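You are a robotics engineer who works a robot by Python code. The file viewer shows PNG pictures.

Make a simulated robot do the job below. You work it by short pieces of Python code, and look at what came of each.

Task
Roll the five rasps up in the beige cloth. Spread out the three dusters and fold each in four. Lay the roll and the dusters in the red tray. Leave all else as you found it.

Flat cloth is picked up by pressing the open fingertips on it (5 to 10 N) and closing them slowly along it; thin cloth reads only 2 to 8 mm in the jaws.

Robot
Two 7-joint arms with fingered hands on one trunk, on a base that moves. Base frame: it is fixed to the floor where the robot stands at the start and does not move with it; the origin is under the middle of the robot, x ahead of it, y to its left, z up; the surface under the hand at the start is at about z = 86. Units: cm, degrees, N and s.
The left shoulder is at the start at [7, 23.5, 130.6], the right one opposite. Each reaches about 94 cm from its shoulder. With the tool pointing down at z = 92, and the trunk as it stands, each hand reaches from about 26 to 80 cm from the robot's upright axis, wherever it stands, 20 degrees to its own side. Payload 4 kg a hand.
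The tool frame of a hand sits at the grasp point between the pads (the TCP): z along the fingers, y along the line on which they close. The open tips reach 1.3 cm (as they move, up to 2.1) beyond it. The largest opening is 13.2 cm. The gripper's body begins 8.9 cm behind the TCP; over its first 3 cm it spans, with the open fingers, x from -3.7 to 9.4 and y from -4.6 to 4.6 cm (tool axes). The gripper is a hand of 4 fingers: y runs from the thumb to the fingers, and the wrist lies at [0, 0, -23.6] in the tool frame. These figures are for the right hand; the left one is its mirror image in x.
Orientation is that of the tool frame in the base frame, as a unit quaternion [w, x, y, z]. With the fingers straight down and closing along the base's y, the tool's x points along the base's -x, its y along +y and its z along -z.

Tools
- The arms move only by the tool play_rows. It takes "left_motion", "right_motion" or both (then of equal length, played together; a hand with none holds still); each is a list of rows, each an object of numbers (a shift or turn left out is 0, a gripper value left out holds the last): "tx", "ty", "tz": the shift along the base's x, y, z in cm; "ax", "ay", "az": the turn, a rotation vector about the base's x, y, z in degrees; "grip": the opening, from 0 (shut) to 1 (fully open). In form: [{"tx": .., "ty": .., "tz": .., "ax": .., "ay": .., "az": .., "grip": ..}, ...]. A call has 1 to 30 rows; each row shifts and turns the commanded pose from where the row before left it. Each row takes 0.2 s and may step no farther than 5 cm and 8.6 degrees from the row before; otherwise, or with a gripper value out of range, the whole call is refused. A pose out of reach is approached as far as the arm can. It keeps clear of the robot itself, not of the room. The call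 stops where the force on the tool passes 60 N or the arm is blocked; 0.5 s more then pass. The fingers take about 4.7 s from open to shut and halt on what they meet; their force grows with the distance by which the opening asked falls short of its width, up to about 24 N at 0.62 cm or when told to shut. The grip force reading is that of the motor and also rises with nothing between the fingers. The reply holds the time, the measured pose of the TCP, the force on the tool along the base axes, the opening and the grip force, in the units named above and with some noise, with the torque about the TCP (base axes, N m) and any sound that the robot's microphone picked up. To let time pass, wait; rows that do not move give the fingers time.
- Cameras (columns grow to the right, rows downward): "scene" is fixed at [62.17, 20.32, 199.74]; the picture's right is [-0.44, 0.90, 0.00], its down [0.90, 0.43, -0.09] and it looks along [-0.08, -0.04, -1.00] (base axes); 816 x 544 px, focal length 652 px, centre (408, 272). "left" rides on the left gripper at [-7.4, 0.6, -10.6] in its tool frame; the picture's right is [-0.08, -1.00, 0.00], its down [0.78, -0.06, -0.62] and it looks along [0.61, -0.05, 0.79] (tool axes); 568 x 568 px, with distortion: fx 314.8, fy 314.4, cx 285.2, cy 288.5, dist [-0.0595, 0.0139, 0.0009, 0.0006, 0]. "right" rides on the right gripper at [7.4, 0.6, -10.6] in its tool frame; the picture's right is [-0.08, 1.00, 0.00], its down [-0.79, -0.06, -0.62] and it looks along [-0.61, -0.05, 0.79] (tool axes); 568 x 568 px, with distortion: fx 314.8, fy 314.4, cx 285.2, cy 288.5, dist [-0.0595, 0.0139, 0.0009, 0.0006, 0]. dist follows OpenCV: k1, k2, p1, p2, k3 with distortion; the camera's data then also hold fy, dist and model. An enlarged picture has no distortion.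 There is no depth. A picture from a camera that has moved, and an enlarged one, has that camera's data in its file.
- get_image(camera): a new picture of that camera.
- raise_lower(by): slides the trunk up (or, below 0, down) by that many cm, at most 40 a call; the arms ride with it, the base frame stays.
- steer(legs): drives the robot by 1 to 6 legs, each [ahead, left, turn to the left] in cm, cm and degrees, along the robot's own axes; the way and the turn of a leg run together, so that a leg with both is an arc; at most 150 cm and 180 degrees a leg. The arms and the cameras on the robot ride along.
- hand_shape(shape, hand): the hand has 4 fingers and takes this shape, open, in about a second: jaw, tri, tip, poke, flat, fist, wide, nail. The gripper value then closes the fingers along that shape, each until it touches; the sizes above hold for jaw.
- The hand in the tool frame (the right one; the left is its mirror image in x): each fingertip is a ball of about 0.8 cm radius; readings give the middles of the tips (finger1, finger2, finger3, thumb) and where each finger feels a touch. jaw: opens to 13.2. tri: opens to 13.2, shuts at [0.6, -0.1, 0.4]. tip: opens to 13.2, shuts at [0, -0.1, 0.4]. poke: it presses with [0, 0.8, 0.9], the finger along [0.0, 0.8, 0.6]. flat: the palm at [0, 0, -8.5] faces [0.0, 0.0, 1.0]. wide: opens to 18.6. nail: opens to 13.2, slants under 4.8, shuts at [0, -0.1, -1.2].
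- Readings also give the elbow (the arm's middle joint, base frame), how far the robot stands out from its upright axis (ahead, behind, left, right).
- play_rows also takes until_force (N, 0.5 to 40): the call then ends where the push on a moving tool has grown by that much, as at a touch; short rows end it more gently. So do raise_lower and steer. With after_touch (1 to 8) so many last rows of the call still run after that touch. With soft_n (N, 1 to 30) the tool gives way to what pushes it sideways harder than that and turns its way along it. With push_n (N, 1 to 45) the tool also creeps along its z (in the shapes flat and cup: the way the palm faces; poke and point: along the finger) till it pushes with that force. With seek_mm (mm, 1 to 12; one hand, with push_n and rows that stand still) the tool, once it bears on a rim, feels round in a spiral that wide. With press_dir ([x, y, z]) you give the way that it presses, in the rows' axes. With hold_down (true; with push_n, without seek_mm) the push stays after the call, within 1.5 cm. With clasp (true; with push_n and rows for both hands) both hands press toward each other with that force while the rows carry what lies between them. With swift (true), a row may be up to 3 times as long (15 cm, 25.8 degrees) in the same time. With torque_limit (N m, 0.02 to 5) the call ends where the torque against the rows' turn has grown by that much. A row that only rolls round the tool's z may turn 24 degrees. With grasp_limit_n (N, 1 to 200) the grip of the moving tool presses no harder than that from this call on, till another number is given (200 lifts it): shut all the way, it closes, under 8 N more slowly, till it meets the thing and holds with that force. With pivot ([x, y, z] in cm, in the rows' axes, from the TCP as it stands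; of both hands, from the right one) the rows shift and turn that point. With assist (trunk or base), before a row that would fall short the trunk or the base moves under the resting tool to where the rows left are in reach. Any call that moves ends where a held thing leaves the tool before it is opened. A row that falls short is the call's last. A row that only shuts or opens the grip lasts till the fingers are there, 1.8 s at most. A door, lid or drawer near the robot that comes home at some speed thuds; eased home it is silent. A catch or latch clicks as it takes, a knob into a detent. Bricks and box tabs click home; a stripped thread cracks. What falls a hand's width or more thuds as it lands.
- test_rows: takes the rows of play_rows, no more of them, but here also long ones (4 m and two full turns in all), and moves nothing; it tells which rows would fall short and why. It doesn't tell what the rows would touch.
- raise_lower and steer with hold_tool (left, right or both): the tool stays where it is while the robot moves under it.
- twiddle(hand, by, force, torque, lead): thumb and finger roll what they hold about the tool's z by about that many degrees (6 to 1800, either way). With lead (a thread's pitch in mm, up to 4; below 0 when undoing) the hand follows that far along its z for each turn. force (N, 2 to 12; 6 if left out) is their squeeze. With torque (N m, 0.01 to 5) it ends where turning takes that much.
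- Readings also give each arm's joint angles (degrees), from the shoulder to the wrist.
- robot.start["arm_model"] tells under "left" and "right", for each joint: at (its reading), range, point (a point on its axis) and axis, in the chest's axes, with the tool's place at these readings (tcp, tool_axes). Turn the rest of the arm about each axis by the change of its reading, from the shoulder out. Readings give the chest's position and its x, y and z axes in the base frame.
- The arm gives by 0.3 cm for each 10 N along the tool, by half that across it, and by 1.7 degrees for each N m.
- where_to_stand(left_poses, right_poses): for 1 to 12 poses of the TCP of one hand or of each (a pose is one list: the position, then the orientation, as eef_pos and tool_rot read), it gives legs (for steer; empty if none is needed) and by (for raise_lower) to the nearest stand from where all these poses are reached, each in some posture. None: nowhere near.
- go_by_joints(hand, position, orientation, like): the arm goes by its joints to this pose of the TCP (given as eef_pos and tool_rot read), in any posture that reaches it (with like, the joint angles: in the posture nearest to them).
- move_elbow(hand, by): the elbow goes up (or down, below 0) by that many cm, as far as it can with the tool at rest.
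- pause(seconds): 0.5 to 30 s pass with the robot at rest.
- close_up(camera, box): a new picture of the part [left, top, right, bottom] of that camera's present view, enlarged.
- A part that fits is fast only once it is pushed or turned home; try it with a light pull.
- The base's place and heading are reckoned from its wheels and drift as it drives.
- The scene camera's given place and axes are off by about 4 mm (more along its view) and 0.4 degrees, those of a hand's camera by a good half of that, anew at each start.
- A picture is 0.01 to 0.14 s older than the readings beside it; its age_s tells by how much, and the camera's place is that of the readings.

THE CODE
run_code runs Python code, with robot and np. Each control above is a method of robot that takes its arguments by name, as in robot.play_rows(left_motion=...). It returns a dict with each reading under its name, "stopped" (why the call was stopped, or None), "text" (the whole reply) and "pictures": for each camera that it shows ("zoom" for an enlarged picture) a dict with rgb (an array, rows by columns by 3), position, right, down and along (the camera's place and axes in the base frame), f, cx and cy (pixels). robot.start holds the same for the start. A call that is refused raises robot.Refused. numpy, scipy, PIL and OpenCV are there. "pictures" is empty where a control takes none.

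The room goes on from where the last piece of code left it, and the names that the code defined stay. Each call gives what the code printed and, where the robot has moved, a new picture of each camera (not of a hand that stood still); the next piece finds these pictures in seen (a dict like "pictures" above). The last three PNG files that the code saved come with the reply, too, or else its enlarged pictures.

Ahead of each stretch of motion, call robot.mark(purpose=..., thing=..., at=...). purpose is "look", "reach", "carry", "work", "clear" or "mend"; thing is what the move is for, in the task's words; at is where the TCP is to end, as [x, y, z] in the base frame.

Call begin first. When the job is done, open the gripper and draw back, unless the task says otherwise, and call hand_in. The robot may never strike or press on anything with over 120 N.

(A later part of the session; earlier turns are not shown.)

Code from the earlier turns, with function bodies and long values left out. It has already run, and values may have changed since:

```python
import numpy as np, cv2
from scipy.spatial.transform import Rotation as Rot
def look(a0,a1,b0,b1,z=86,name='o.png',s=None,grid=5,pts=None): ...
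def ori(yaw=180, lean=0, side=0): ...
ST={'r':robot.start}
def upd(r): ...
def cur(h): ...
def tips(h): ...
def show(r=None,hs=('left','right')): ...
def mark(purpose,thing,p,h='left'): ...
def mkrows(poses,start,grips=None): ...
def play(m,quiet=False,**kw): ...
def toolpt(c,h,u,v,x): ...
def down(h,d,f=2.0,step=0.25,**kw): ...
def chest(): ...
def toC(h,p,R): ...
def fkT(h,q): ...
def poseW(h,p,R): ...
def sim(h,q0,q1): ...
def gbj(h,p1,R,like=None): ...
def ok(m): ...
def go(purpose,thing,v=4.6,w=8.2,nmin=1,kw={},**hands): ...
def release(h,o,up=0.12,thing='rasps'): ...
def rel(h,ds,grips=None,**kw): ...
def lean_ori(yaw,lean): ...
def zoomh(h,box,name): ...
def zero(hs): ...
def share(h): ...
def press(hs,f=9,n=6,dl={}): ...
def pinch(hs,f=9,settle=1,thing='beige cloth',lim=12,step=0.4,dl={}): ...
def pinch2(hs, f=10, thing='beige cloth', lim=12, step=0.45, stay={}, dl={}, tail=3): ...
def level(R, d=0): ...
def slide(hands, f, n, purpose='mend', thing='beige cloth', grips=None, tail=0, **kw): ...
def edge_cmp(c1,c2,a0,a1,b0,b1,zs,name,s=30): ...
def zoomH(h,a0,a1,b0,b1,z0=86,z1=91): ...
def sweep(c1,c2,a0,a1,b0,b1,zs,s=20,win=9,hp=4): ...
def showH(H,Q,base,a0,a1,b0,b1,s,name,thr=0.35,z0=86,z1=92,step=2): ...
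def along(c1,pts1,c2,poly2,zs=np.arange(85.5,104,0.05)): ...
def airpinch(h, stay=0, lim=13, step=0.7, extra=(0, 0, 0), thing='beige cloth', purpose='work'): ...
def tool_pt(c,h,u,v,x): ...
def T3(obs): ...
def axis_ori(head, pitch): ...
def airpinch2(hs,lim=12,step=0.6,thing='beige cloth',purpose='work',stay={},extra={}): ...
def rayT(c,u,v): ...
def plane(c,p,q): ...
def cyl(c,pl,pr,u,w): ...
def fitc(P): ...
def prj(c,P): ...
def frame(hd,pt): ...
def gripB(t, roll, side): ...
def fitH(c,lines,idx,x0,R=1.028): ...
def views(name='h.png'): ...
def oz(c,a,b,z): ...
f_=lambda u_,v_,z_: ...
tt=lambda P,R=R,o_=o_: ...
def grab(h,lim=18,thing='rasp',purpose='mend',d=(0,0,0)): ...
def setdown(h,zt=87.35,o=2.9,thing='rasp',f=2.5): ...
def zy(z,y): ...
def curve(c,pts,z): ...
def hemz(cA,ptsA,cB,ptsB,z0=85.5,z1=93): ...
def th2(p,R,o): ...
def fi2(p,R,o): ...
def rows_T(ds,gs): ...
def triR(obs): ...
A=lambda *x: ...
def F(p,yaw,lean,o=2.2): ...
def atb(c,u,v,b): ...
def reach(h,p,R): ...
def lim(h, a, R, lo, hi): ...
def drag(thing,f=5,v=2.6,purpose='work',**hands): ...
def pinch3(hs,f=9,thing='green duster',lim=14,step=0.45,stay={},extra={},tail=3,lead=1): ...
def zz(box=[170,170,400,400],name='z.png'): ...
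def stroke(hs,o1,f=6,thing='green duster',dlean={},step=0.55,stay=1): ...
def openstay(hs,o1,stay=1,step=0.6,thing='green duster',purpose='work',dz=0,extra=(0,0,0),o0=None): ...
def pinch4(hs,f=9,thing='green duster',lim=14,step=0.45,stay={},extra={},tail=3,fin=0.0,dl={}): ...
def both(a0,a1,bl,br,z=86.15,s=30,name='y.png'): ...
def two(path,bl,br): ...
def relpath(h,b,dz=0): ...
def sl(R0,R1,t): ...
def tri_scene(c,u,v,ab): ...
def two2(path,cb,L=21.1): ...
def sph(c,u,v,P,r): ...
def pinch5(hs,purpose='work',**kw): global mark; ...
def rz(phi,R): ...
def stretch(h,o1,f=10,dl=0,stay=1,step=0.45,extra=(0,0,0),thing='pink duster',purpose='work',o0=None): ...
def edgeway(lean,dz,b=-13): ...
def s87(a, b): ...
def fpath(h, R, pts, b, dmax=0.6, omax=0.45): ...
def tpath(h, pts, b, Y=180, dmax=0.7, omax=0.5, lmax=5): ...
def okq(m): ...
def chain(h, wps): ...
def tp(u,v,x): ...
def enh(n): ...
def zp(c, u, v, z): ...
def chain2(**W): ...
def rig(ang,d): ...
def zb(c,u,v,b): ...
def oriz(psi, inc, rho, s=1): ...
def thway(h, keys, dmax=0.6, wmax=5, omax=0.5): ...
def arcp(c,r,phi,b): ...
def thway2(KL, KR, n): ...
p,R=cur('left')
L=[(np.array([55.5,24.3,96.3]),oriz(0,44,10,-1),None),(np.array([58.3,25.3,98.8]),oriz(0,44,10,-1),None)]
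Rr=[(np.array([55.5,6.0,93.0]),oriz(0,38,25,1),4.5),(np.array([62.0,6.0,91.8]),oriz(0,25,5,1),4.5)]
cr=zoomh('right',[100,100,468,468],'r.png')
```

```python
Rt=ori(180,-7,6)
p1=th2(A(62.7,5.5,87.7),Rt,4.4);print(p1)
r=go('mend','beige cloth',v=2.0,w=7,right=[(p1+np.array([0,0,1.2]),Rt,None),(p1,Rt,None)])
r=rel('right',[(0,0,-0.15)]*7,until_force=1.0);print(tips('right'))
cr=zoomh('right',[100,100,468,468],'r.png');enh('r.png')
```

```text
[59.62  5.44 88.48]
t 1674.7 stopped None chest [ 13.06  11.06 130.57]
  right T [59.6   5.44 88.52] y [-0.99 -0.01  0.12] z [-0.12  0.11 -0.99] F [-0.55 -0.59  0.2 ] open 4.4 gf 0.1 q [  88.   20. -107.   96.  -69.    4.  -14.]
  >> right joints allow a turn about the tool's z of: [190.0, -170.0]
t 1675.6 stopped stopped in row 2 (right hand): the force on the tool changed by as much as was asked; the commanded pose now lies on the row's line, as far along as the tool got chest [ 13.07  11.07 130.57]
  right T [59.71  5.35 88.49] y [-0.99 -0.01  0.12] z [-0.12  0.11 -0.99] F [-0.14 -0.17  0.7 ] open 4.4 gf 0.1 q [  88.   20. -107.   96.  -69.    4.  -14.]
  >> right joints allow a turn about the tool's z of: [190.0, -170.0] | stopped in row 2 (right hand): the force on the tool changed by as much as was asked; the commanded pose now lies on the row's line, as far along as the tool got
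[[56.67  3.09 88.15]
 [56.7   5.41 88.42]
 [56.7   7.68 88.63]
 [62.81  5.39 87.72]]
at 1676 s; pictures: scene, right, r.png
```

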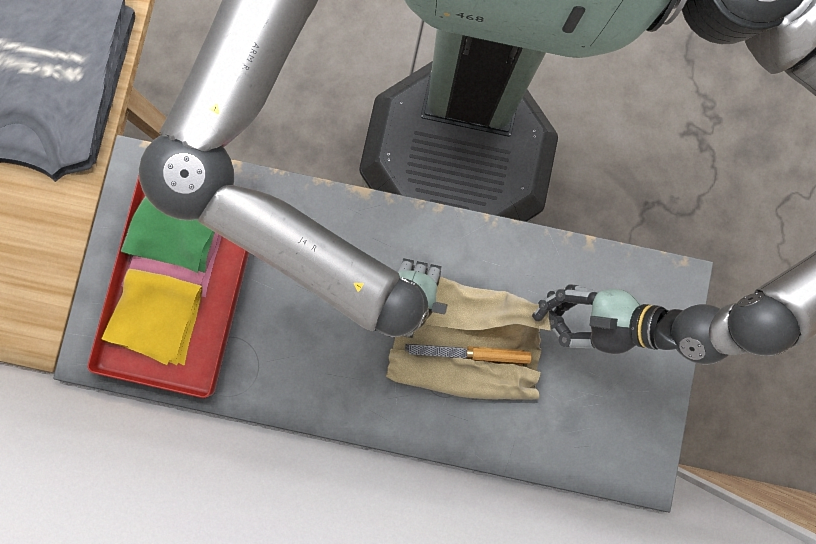

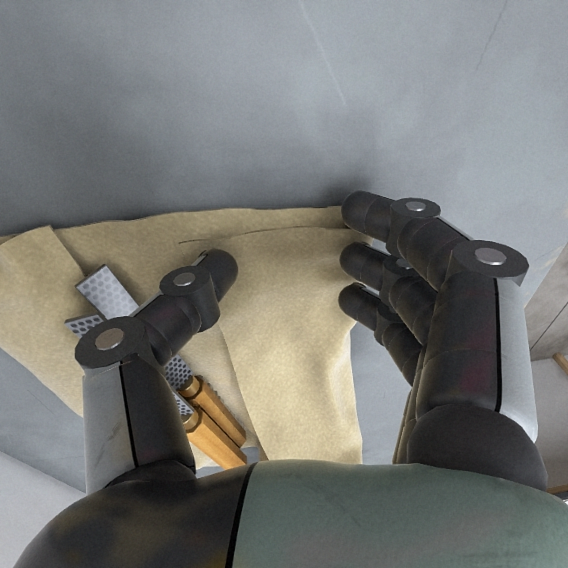

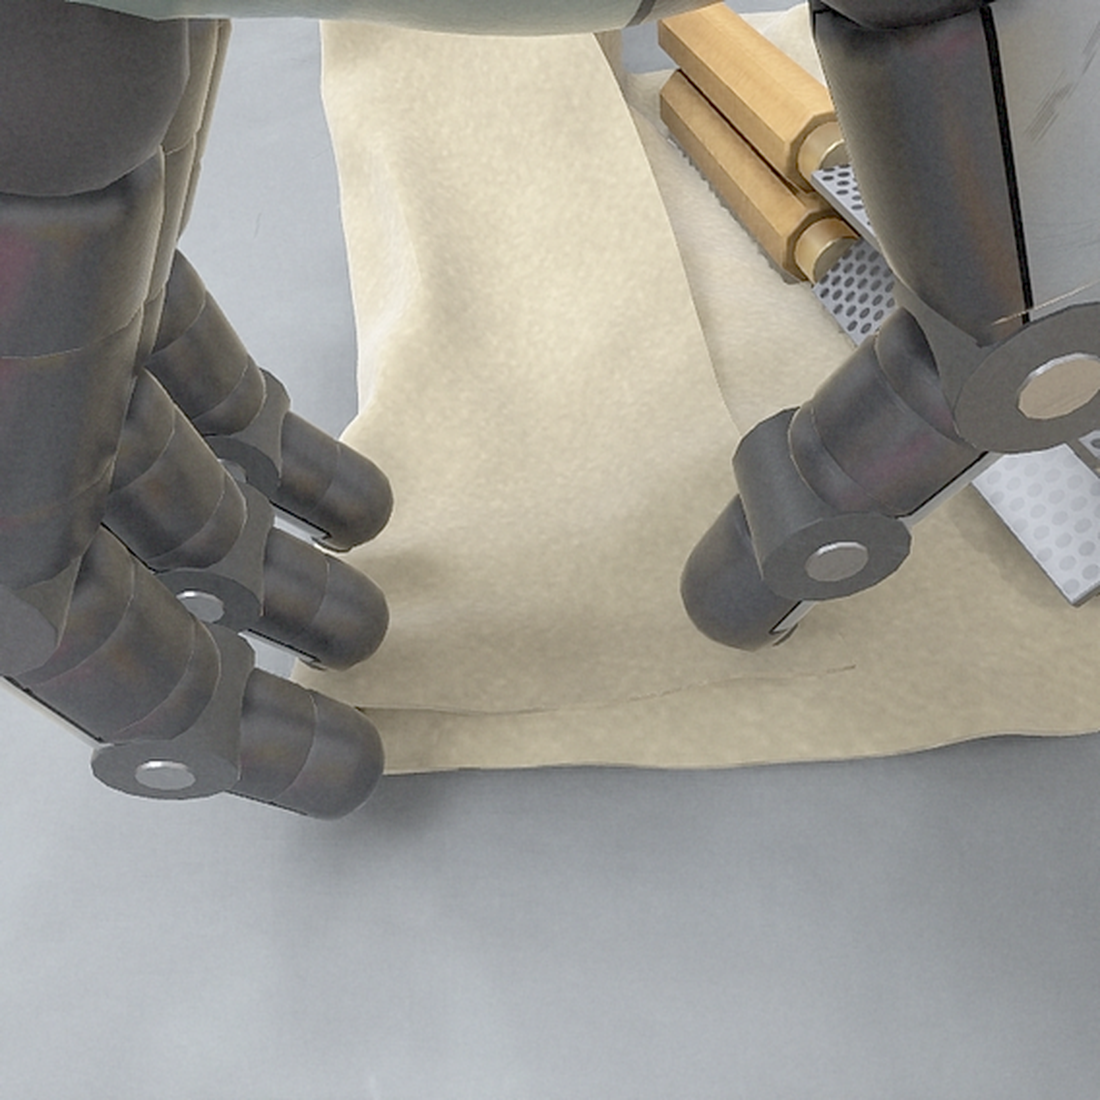

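```python
r=rel('right',[(0,0,-0.12)]*8,until_force=1.8);print(tips('right'))
cr=zoomh('right',[100,100,468,468],'r.png');enh('r.png')
```

```text
t 1677.2 stopped stopped in row 5 (right hand): the force on the tool changed by as much as was asked; the commanded pose now lies on the row's line, as far along as the tool got chest [ 13.07  11.07 130.57]
  right T [59.68  5.33 88.09] y [-0.99 -0.01  0.12] z [-0.12  0.11 -0.99] F [-0.65 -0.98  1.7 ] open 4.44 gf 0.0 q [  88.   20. -107.   96.  -68.    4.  -14.]
  >> right joints allow a turn about the tool's z of: [190.0, -170.0] | stopped in row 5 (right hand): the force on the tool changed by as much as was asked; the commanded pose now lies on the row's line, as far along as the tool got
[[56.64  3.07 87.75]
 [56.66  5.38 88.02]
 [56.67  7.65 88.23]
 [62.78  5.37 87.32]]
at 1677 s; pictures: scene, right, r.png
```

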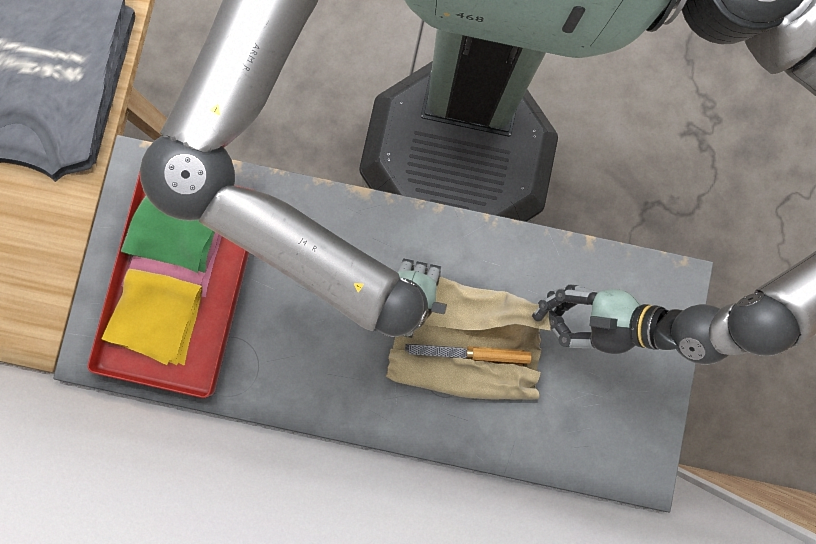

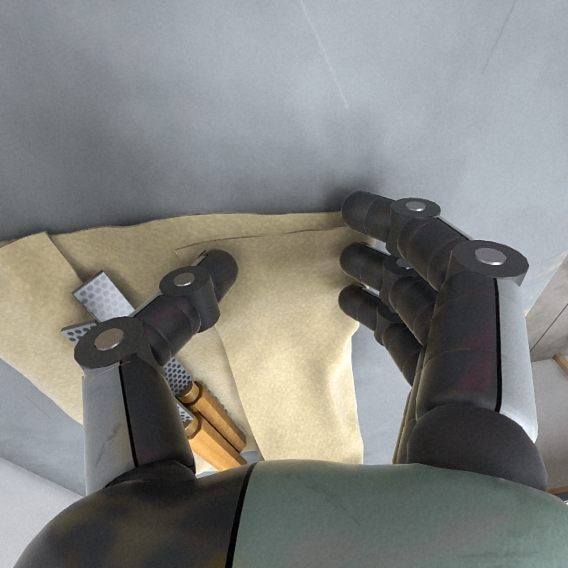

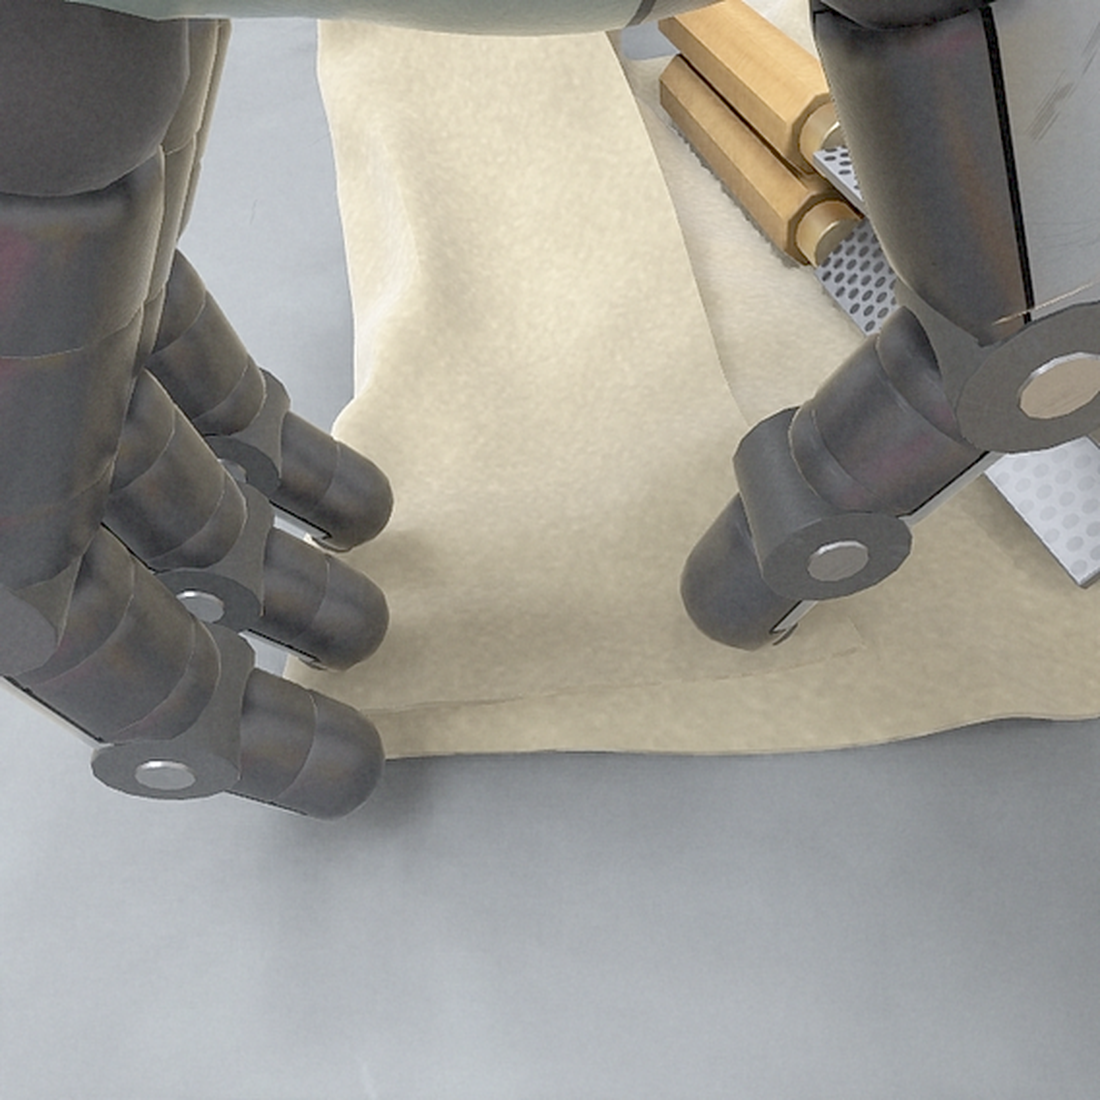

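```python
p,R=cur('right');t=tips('right')[3]
m,P=thway2(None,[((t[0]-2.8,t[1],t[2]-0.04),R,1.6)],[7]);m['right_motion']+=[{'tz':0}]
mark('mend','beige cloth',P['right'][-1][0],'right');r=play(m);print(tips('right'))
cr=zoomh('right',[100,100,468,468],'r.png');enh('r.png')
```

```text
t 1679.4 stopped stopped in row 8 (right hand): the held thing left the tool; the commanded pose is now the measured one chest [ 13.06  11.06 130.57]
  right T [58.28  5.3  87.86] y [-0.99 -0.01  0.12] z [-0.12  0.11 -0.99] F [ 0.1  -0.85  0.8 ] open 1.53 gf 0.1 q [  87.   21. -107.   99.  -68.    3.  -12.]
  >> right joints allow a turn about the tool's z of: [190.0, -180.0] | stopped in row 8 (right hand): the held thing left the tool; the commanded pose is now the measured one
[[56.65  3.05 87.31]
 [56.72  5.36 87.58]
 [56.71  7.64 87.82]
 [59.78  5.36 87.31]]
at 1679 s; pictures: scene, right, r.png
```

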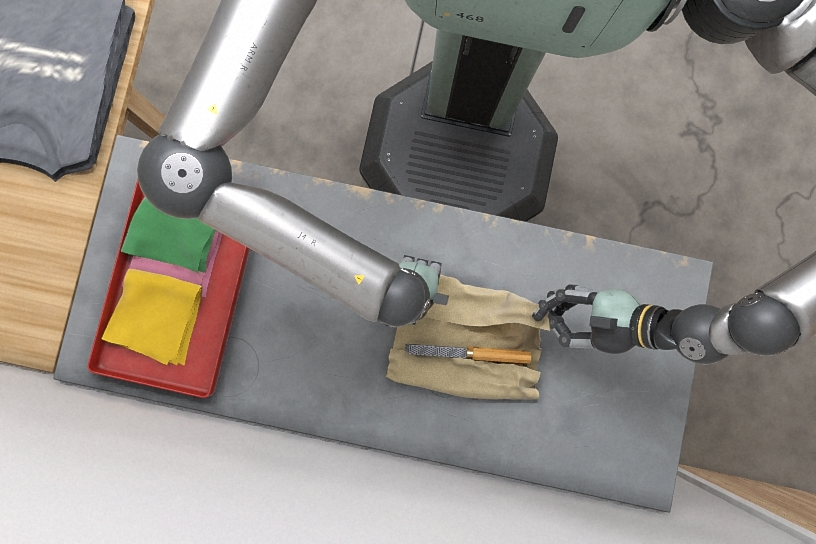

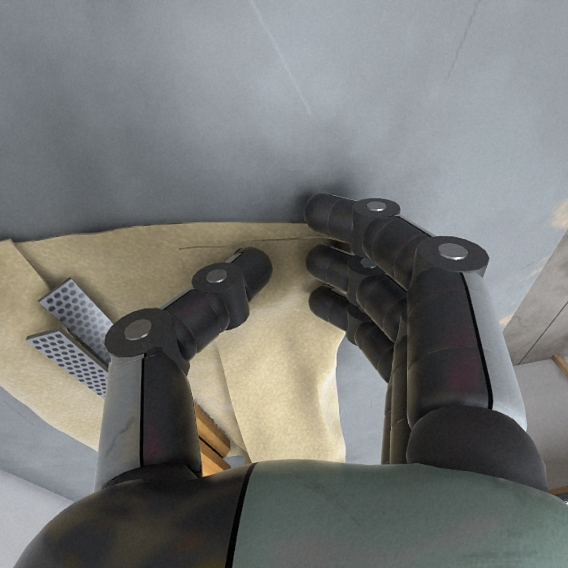

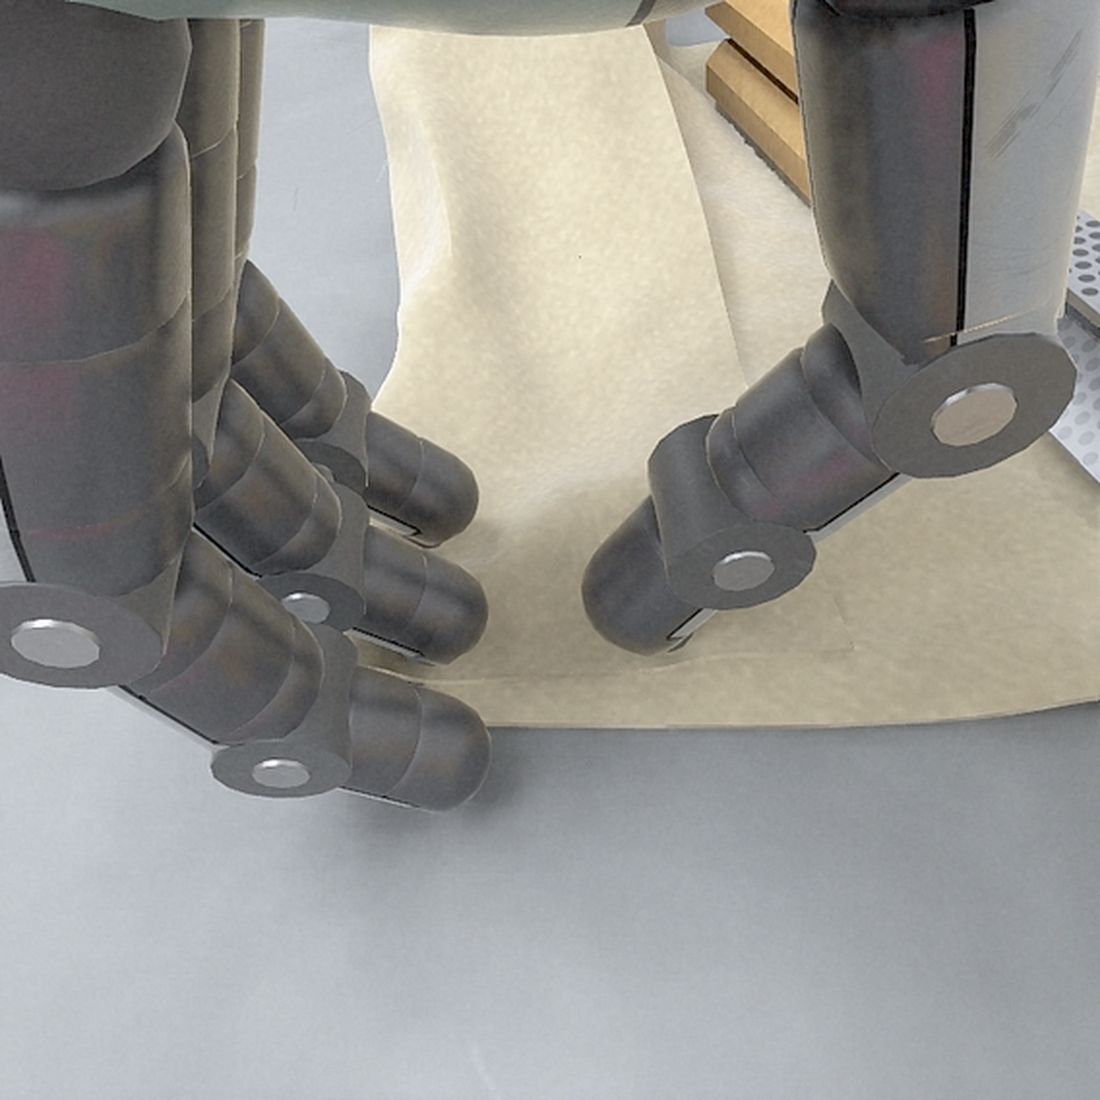

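```python
p,R=cur('right');pl,Rl=cur('left')
r=rel('right',[(0,0,-0.13),(0,0,0)]);
r=go('mend','beige cloth',v=0.9,w=5,left=[(np.array([54.5,25.5,95.0]),Rl,None)],right=[(p+np.array([-5,-0.2,-0.14]),R,None)])
print(tips('right'))
cr=zoomh('right',[100,100,468,468],'r.png');enh('r.png')
```

```text
t 1680.2 stopped None chest [ 13.04  11.06 130.58]
  right T [58.29  5.28 87.82] y [-0.99 -0.01  0.12] z [-0.12  0.11 -0.99] F [-0.32 -0.03  2.3 ] open 1.56 gf 0.0 q [  87.   21. -107.   99.  -68.    3.  -12.]
  >> right joints allow a turn about the tool's z of: [190.0, -180.0]
t 1682.2 stopped None chest [ 13.02  11.08 130.58]
  left T [54.48 25.51 95.06] y [-0.98 -0.12  0.12] z [-0.   -0.69 -0.72] F [-0.51  0.02 -0.4 ] open 0.0 gf 13.2 q [ 70.  72. -91. 121. -44.  16. -33.]
  right T [53.49  5.22 87.82] y [-0.99 -0.01  0.12] z [-0.12  0.11 -0.99] F [2.11 0.21 5.1 ] open 1.68 gf 0.0 q [  86.   23. -106.  108.  -69.   -2.   -5.]
  >> left joints allow a turn about the tool's z of: [140.0, -200.0] | right joints allow a turn about the tool's z of: [180.0, -180.0]
[[51.85  2.97 87.26]
 [51.93  5.28 87.53]
 [51.92  7.56 87.78]
 [55.22  5.21 87.26]]
at 1682 s; pictures: scene, right, left, r.png
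```

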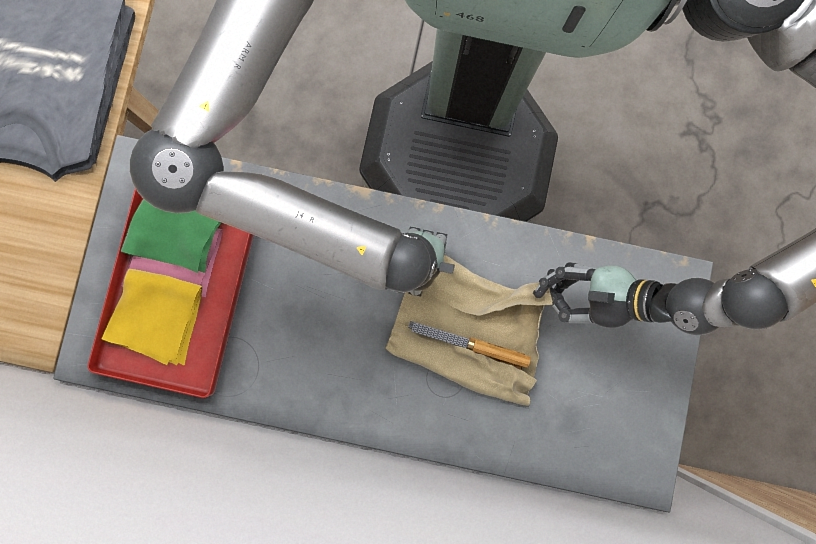

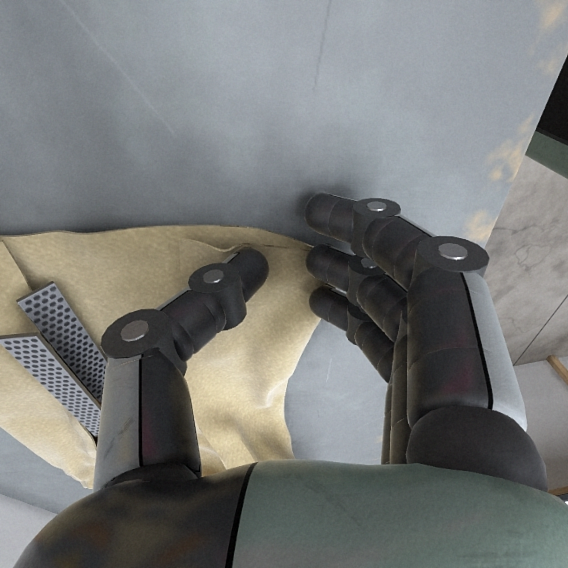

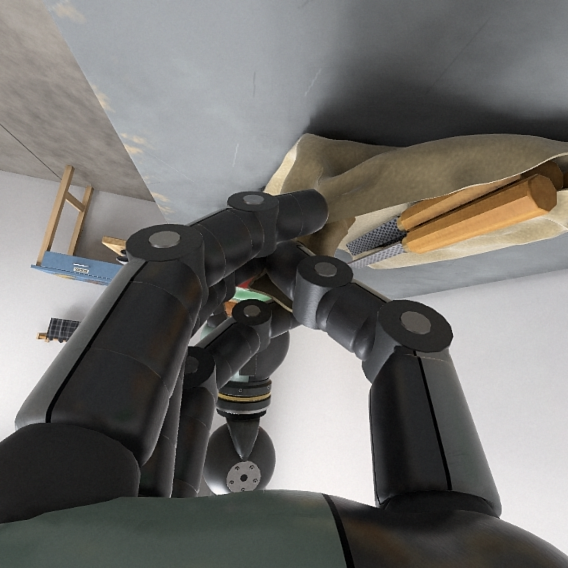

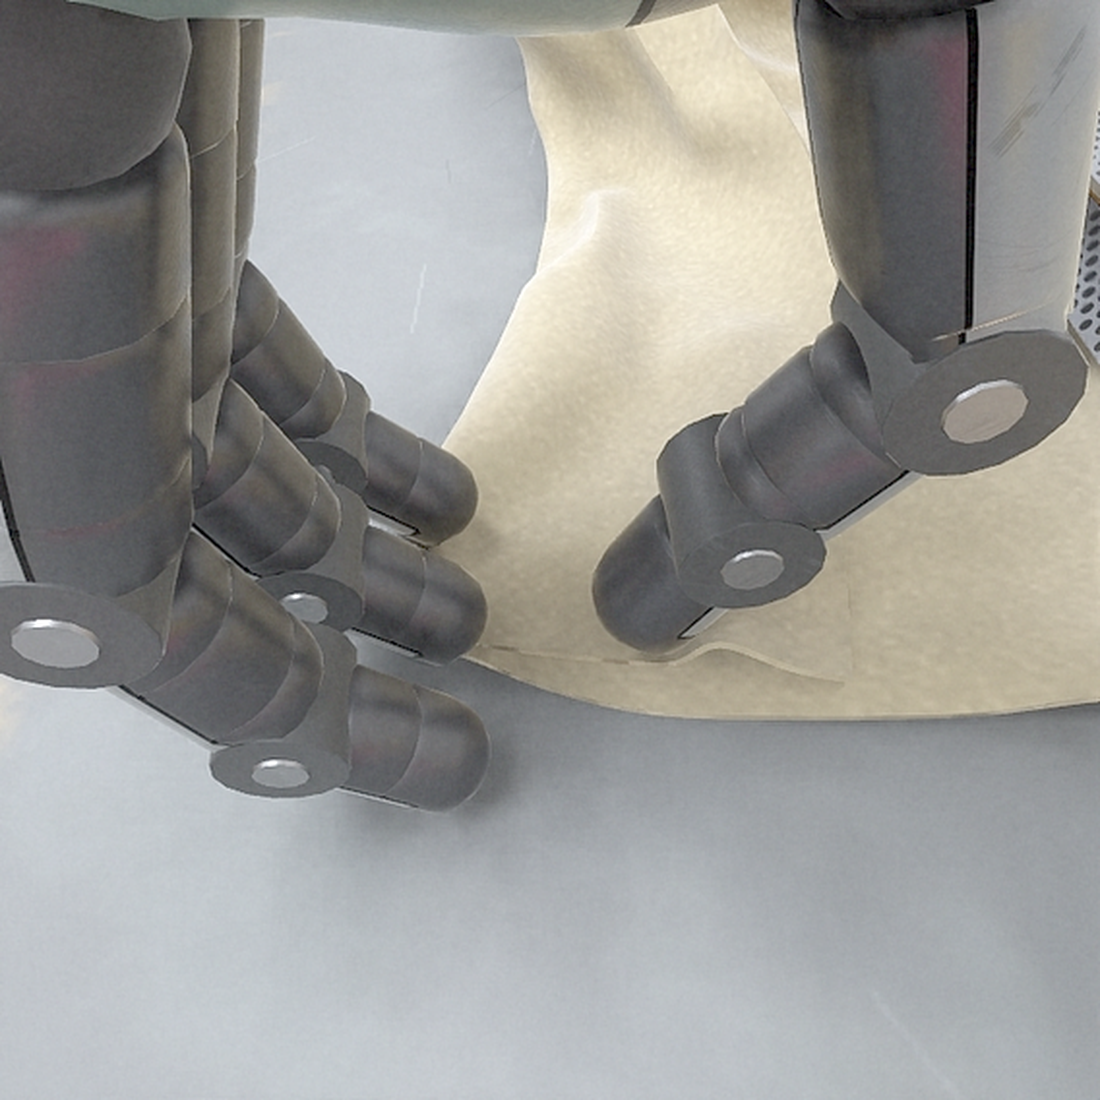

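```python
c,_=look(44,78,-4,32,z=87.5,name='o.png',grid=2)
l_,r_=views()
```

```text
at 1682 s; pictures: o.png, h.png
```

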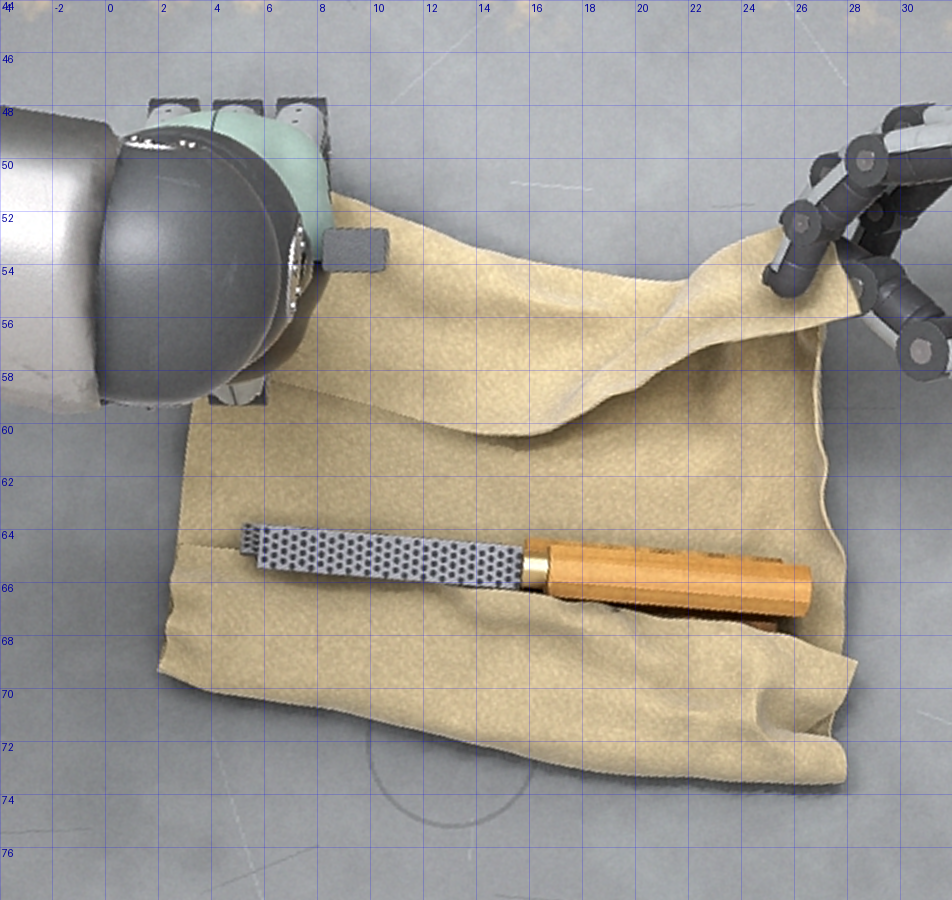

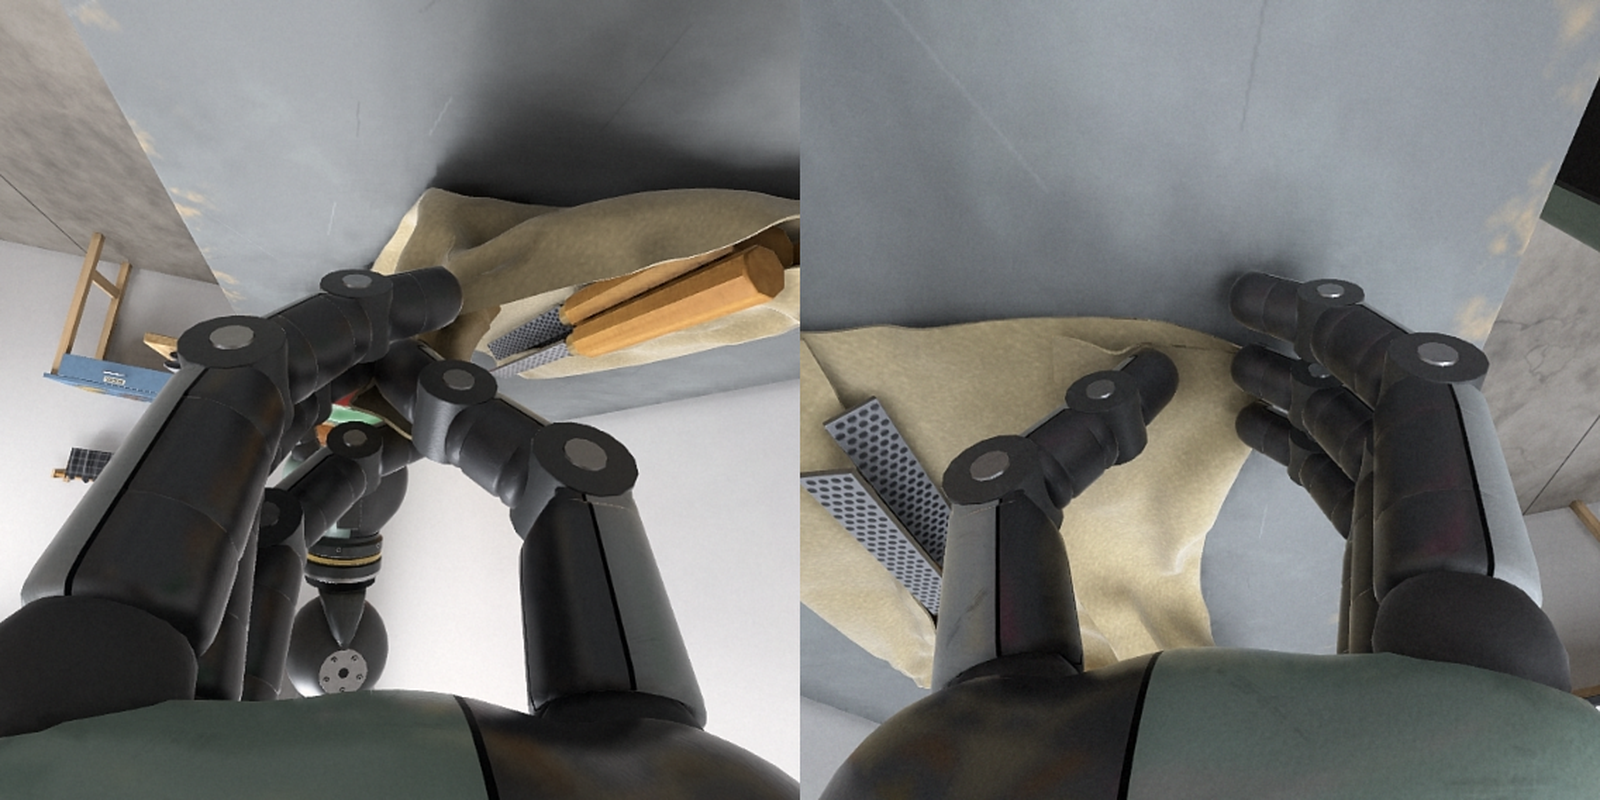

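```python
p,R=cur('right');Ra=ori(165,-4,0)
pa=th2(A(60.0,4.4,87.5),Ra,1.6);print(pa)
r=go('mend','beige cloth',v=1.5,w=6,right=[(p+np.array([0.4,0,1.1]),R,None),(pa+np.array([-0.3,0,0.9]),Ra,None),(pa,Ra,None)])
r=press(['right'],f=6,n=7);print(tips('right'))
cr=zoomh('right',[100,100,468,468],'r.png');enh('r.png')
```

```text
[58.34  4.85 88.02]
t 1684.2 stopped None chest [ 13.07  11.07 130.46]
  right T [58.13  4.77 87.87] y [-0.96  0.26  0.08] z [-0.08  0.   -1.  ] F [-0.09 -0.39  0.9 ] open 1.51 gf 0.0 q [  90.   16. -110.   99.  -71.    1.    8.]
  >> right joints allow a turn about the tool's z of: [170.0, -190.0]
right thumb share,F,x (0.06, 4.2, 0.9) z 87.7 tips z [0.51 0.48 0.48 0.26] [0.0, -0.06, 0.01] None
[[56.04  2.99 87.34]
 [56.71  5.23 87.33]
 [57.28  7.44 87.29]
 [59.82  4.46 87.32]]
at 1686 s; pictures: scene, right, r.png
```

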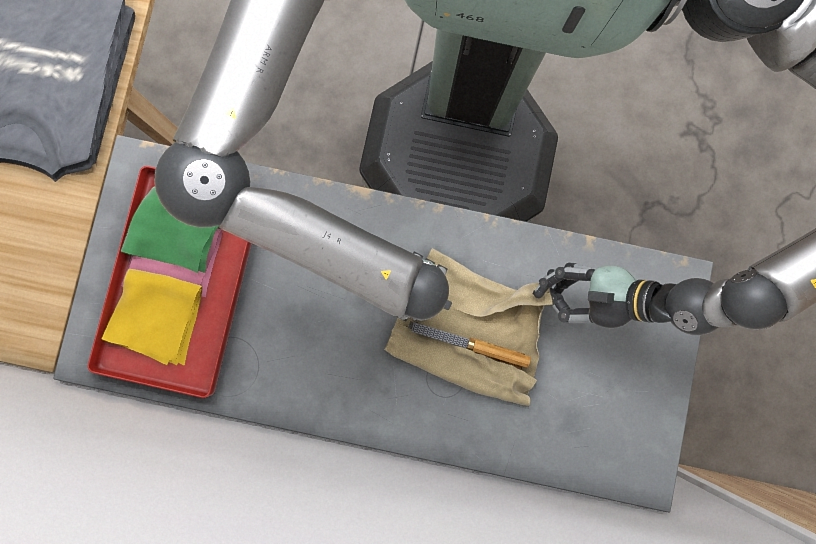

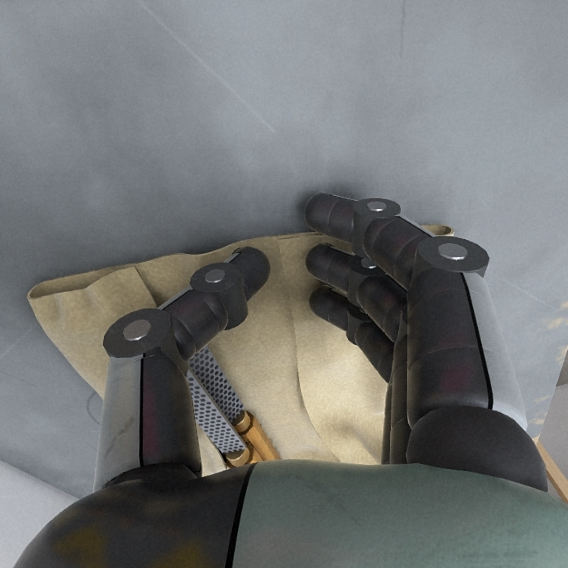

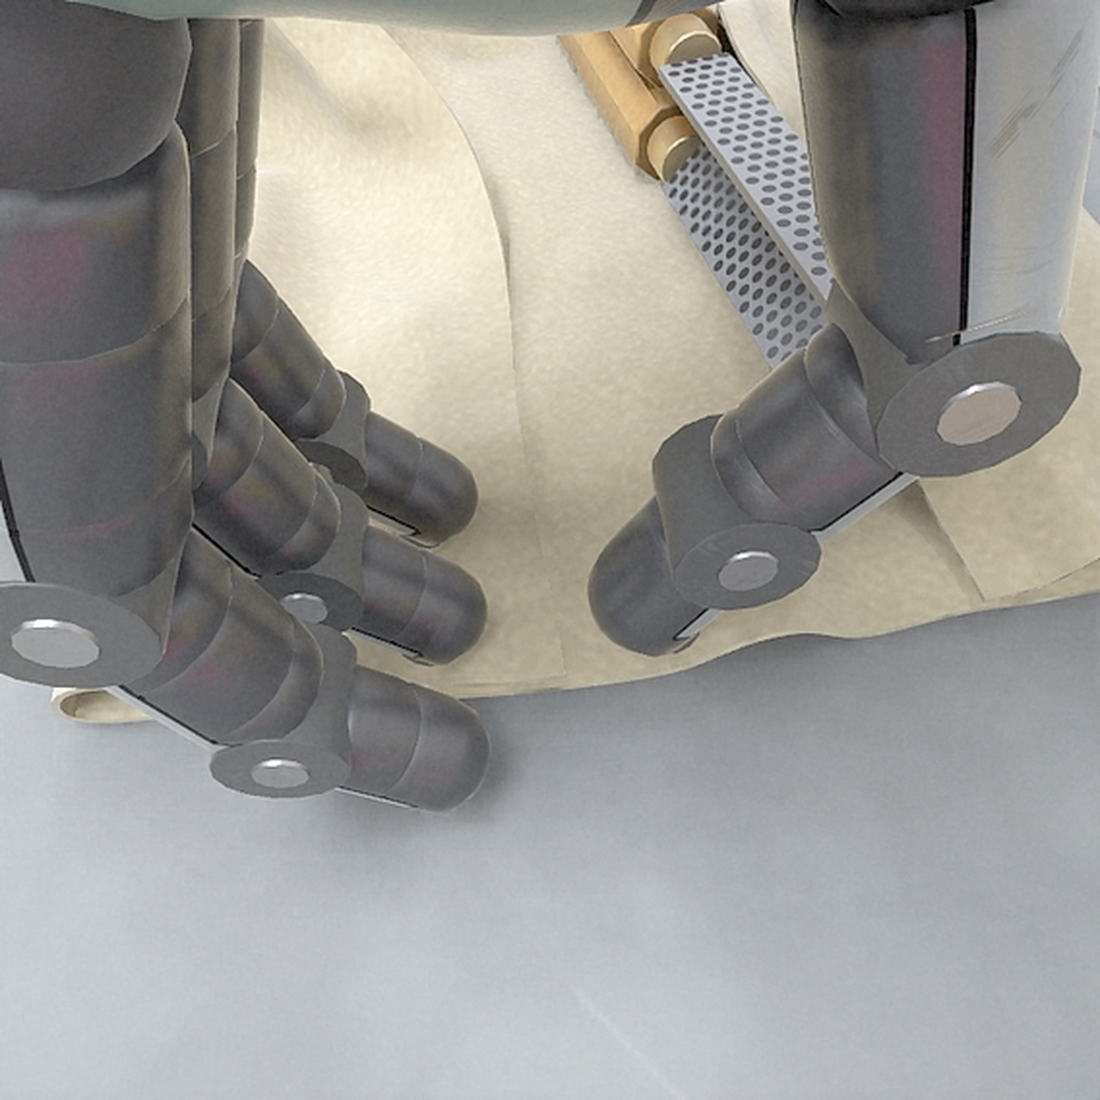

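```python
def spread(o1,y1,hd=0.42,f=5,step=0.55):
    p,R=cur('right');t=tips('right')[3];o0=ST['r']['right_opening'];y0=np.degrees(np.arctan2(R[1,1],R[0,1]))%360
    n=int(np.ceil((o1-o0)/step));poses=[];g=[]
    for i in range(0,n+1):
        o=o0+(o1-o0)*i/n;y=y0+(y1-y0)*i/n;l=-np.degrees(np.arcsin(hd/(o+1.75)))
        Q=Rot.from_euler('z',y-180,degrees=True).as_matrix()@ori(180,l,0);q=th2(t,Q,o);q[2]=p[2];poses.append((q,Q));g.append(o if i else None)
    m={'right_motion':mkrows(poses,cur('right'),g)+[{'tz':0}]}
    mark('mend','beige cloth',poses[-1][0],'right');r=upd(robot.play_rows(**m,push_n=f,hold_down=True));show(r,['right']);print(tips('right'),share('right'));return r
r=spread(6.0,173)
cr=zoomh('right',[60,60,508,508],'r.png');enh('r.png')
```

```text
t 1688.5 stopped None chest [ 13.04  11.07 130.46]
  right T [55.95  4.92 87.68] y [-0.99  0.12  0.05] z [-0.05  0.   -1.  ] F [ 0.07 -0.12  1.6 ] open 5.68 gf 10.2 q [  90.   17. -111.  105.  -70.   -2.    4.]
  >> right_still pressing with: 5 | right joints allow a turn about the tool's z of: [170.0, -190.0]
[[52.36  3.09 87.41]
 [52.53  5.32 87.4 ]
 [52.8   7.64 87.34]
 [59.94  4.46 87.15]] (0.35, 0.9, -0.1)
at 1689 s; pictures: scene, right, r.png
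```

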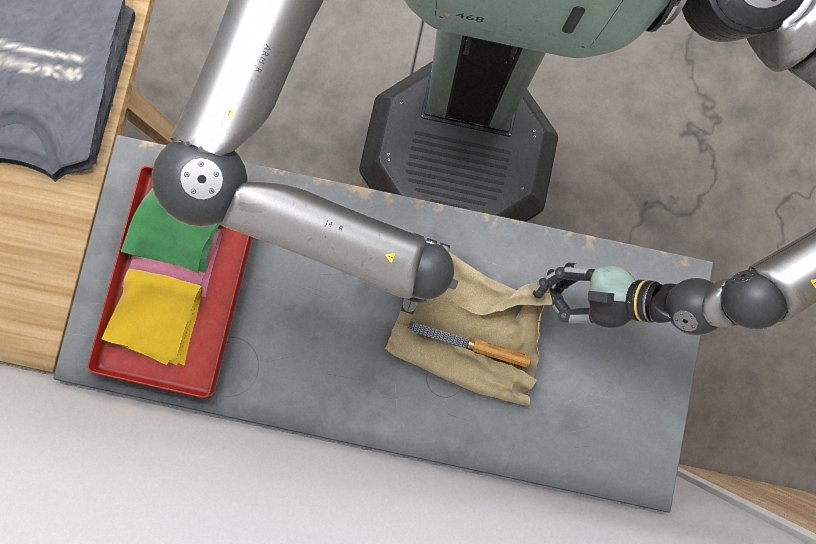

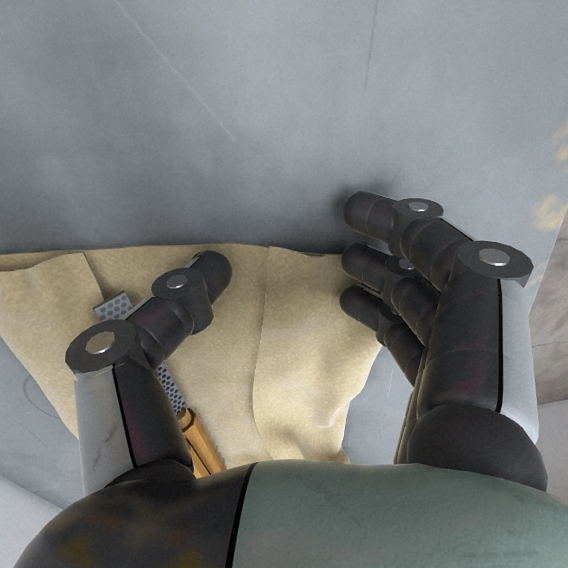

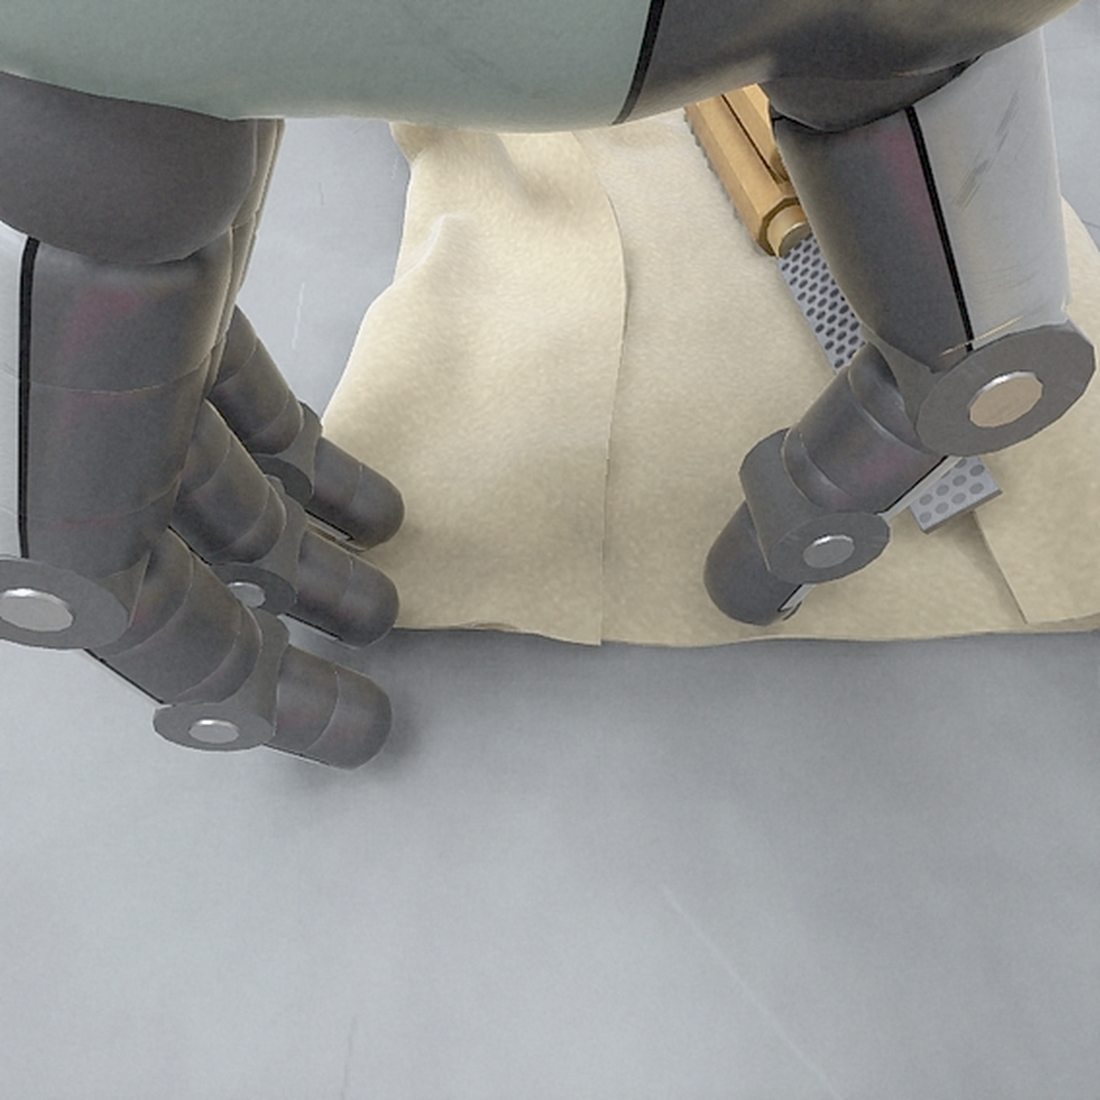

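```python
p,R=cur('right');Ra=ori(178,-5.5,0)
pa=th2(A(58.9,6.5,87.35),Ra,1.4);print(pa)
r=go('mend','beige cloth',v=1.0,w=5,right=[(p+np.array([0.1,0.2,1.0]),R,None),(pa+np.array([0,0,1.0]),Ra,1.4)])
r=rel('right',[(0,0,0)]*4)
r=go('mend','beige cloth',v=0.6,w=5,right=[(pa,Ra,None)])
r=press(['right'],f=8,n=7);print(tips('right'))
cr=zoomh('right',[60,60,508,508],'r.png');enh('r.png')
```

```text
[57.3   6.56 87.91]
t 1690.0 stopped stopped in row 4 (right hand): the held thing left the tool; the commanded pose is now the measured one chest [ 13.07  11.14 130.45]
  right T [56.62  5.97 88.72] y [-0.99  0.06  0.09] z [-0.09  0.   -1.  ] F [0.05 0.19 0.4 ] open 2.58 gf 0.2 q [  91.   15. -110.  102.  -71.    2.   -0.]
  >> right joints allow a turn about the tool's z of: [170.0, -190.0] | stopped in row 4 (right hand): the held thing left the tool; the commanded pose is now the measured one
t 1691.1 stopped None chest [ 13.03  11.1  130.45]
  right T [56.58  5.96 88.77] y [-0.99  0.06  0.08] z [-0.08  0.01 -1.  ] F [-0.26 -0.24  0.5 ] open 1.31 gf 0.1 q [  91.   15. -110.  102.  -71.    2.    0.]
  >> left_mean force: [-0.51, -0.07, -0.28] | right_mean force: [-0.11, -0.25, 0.43] | right joints allow a turn about the tool's z of: [170.0, -190.0]
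t 1692.1 stopped None chest [ 13.04  11.12 130.45]
  right T [57.25  6.51 87.86] y [-0.99  0.03  0.09] z [-0.09 -0.   -1.  ] F [-0.26 -0.66  0.6 ] open 1.31 gf 0.1 q [  90.   13. -110.   98.  -70.    3.   -3.]
  >> right joints allow a turn about the tool's z of: [180.0, -180.0]
right thumb share,F,x (0.69, 7.4, -0.5) z 87.63000000000001 tips z [0.52 0.48 0.67 0.29] [0.06, -0.16, -0.02] None
[[55.67  4.25 87.26]
 [55.8   6.56 87.29]
 [55.87  8.8  87.09]
 [58.98  6.47 87.2 ]]
at 1694 s; pictures: scene, right, r.png
```

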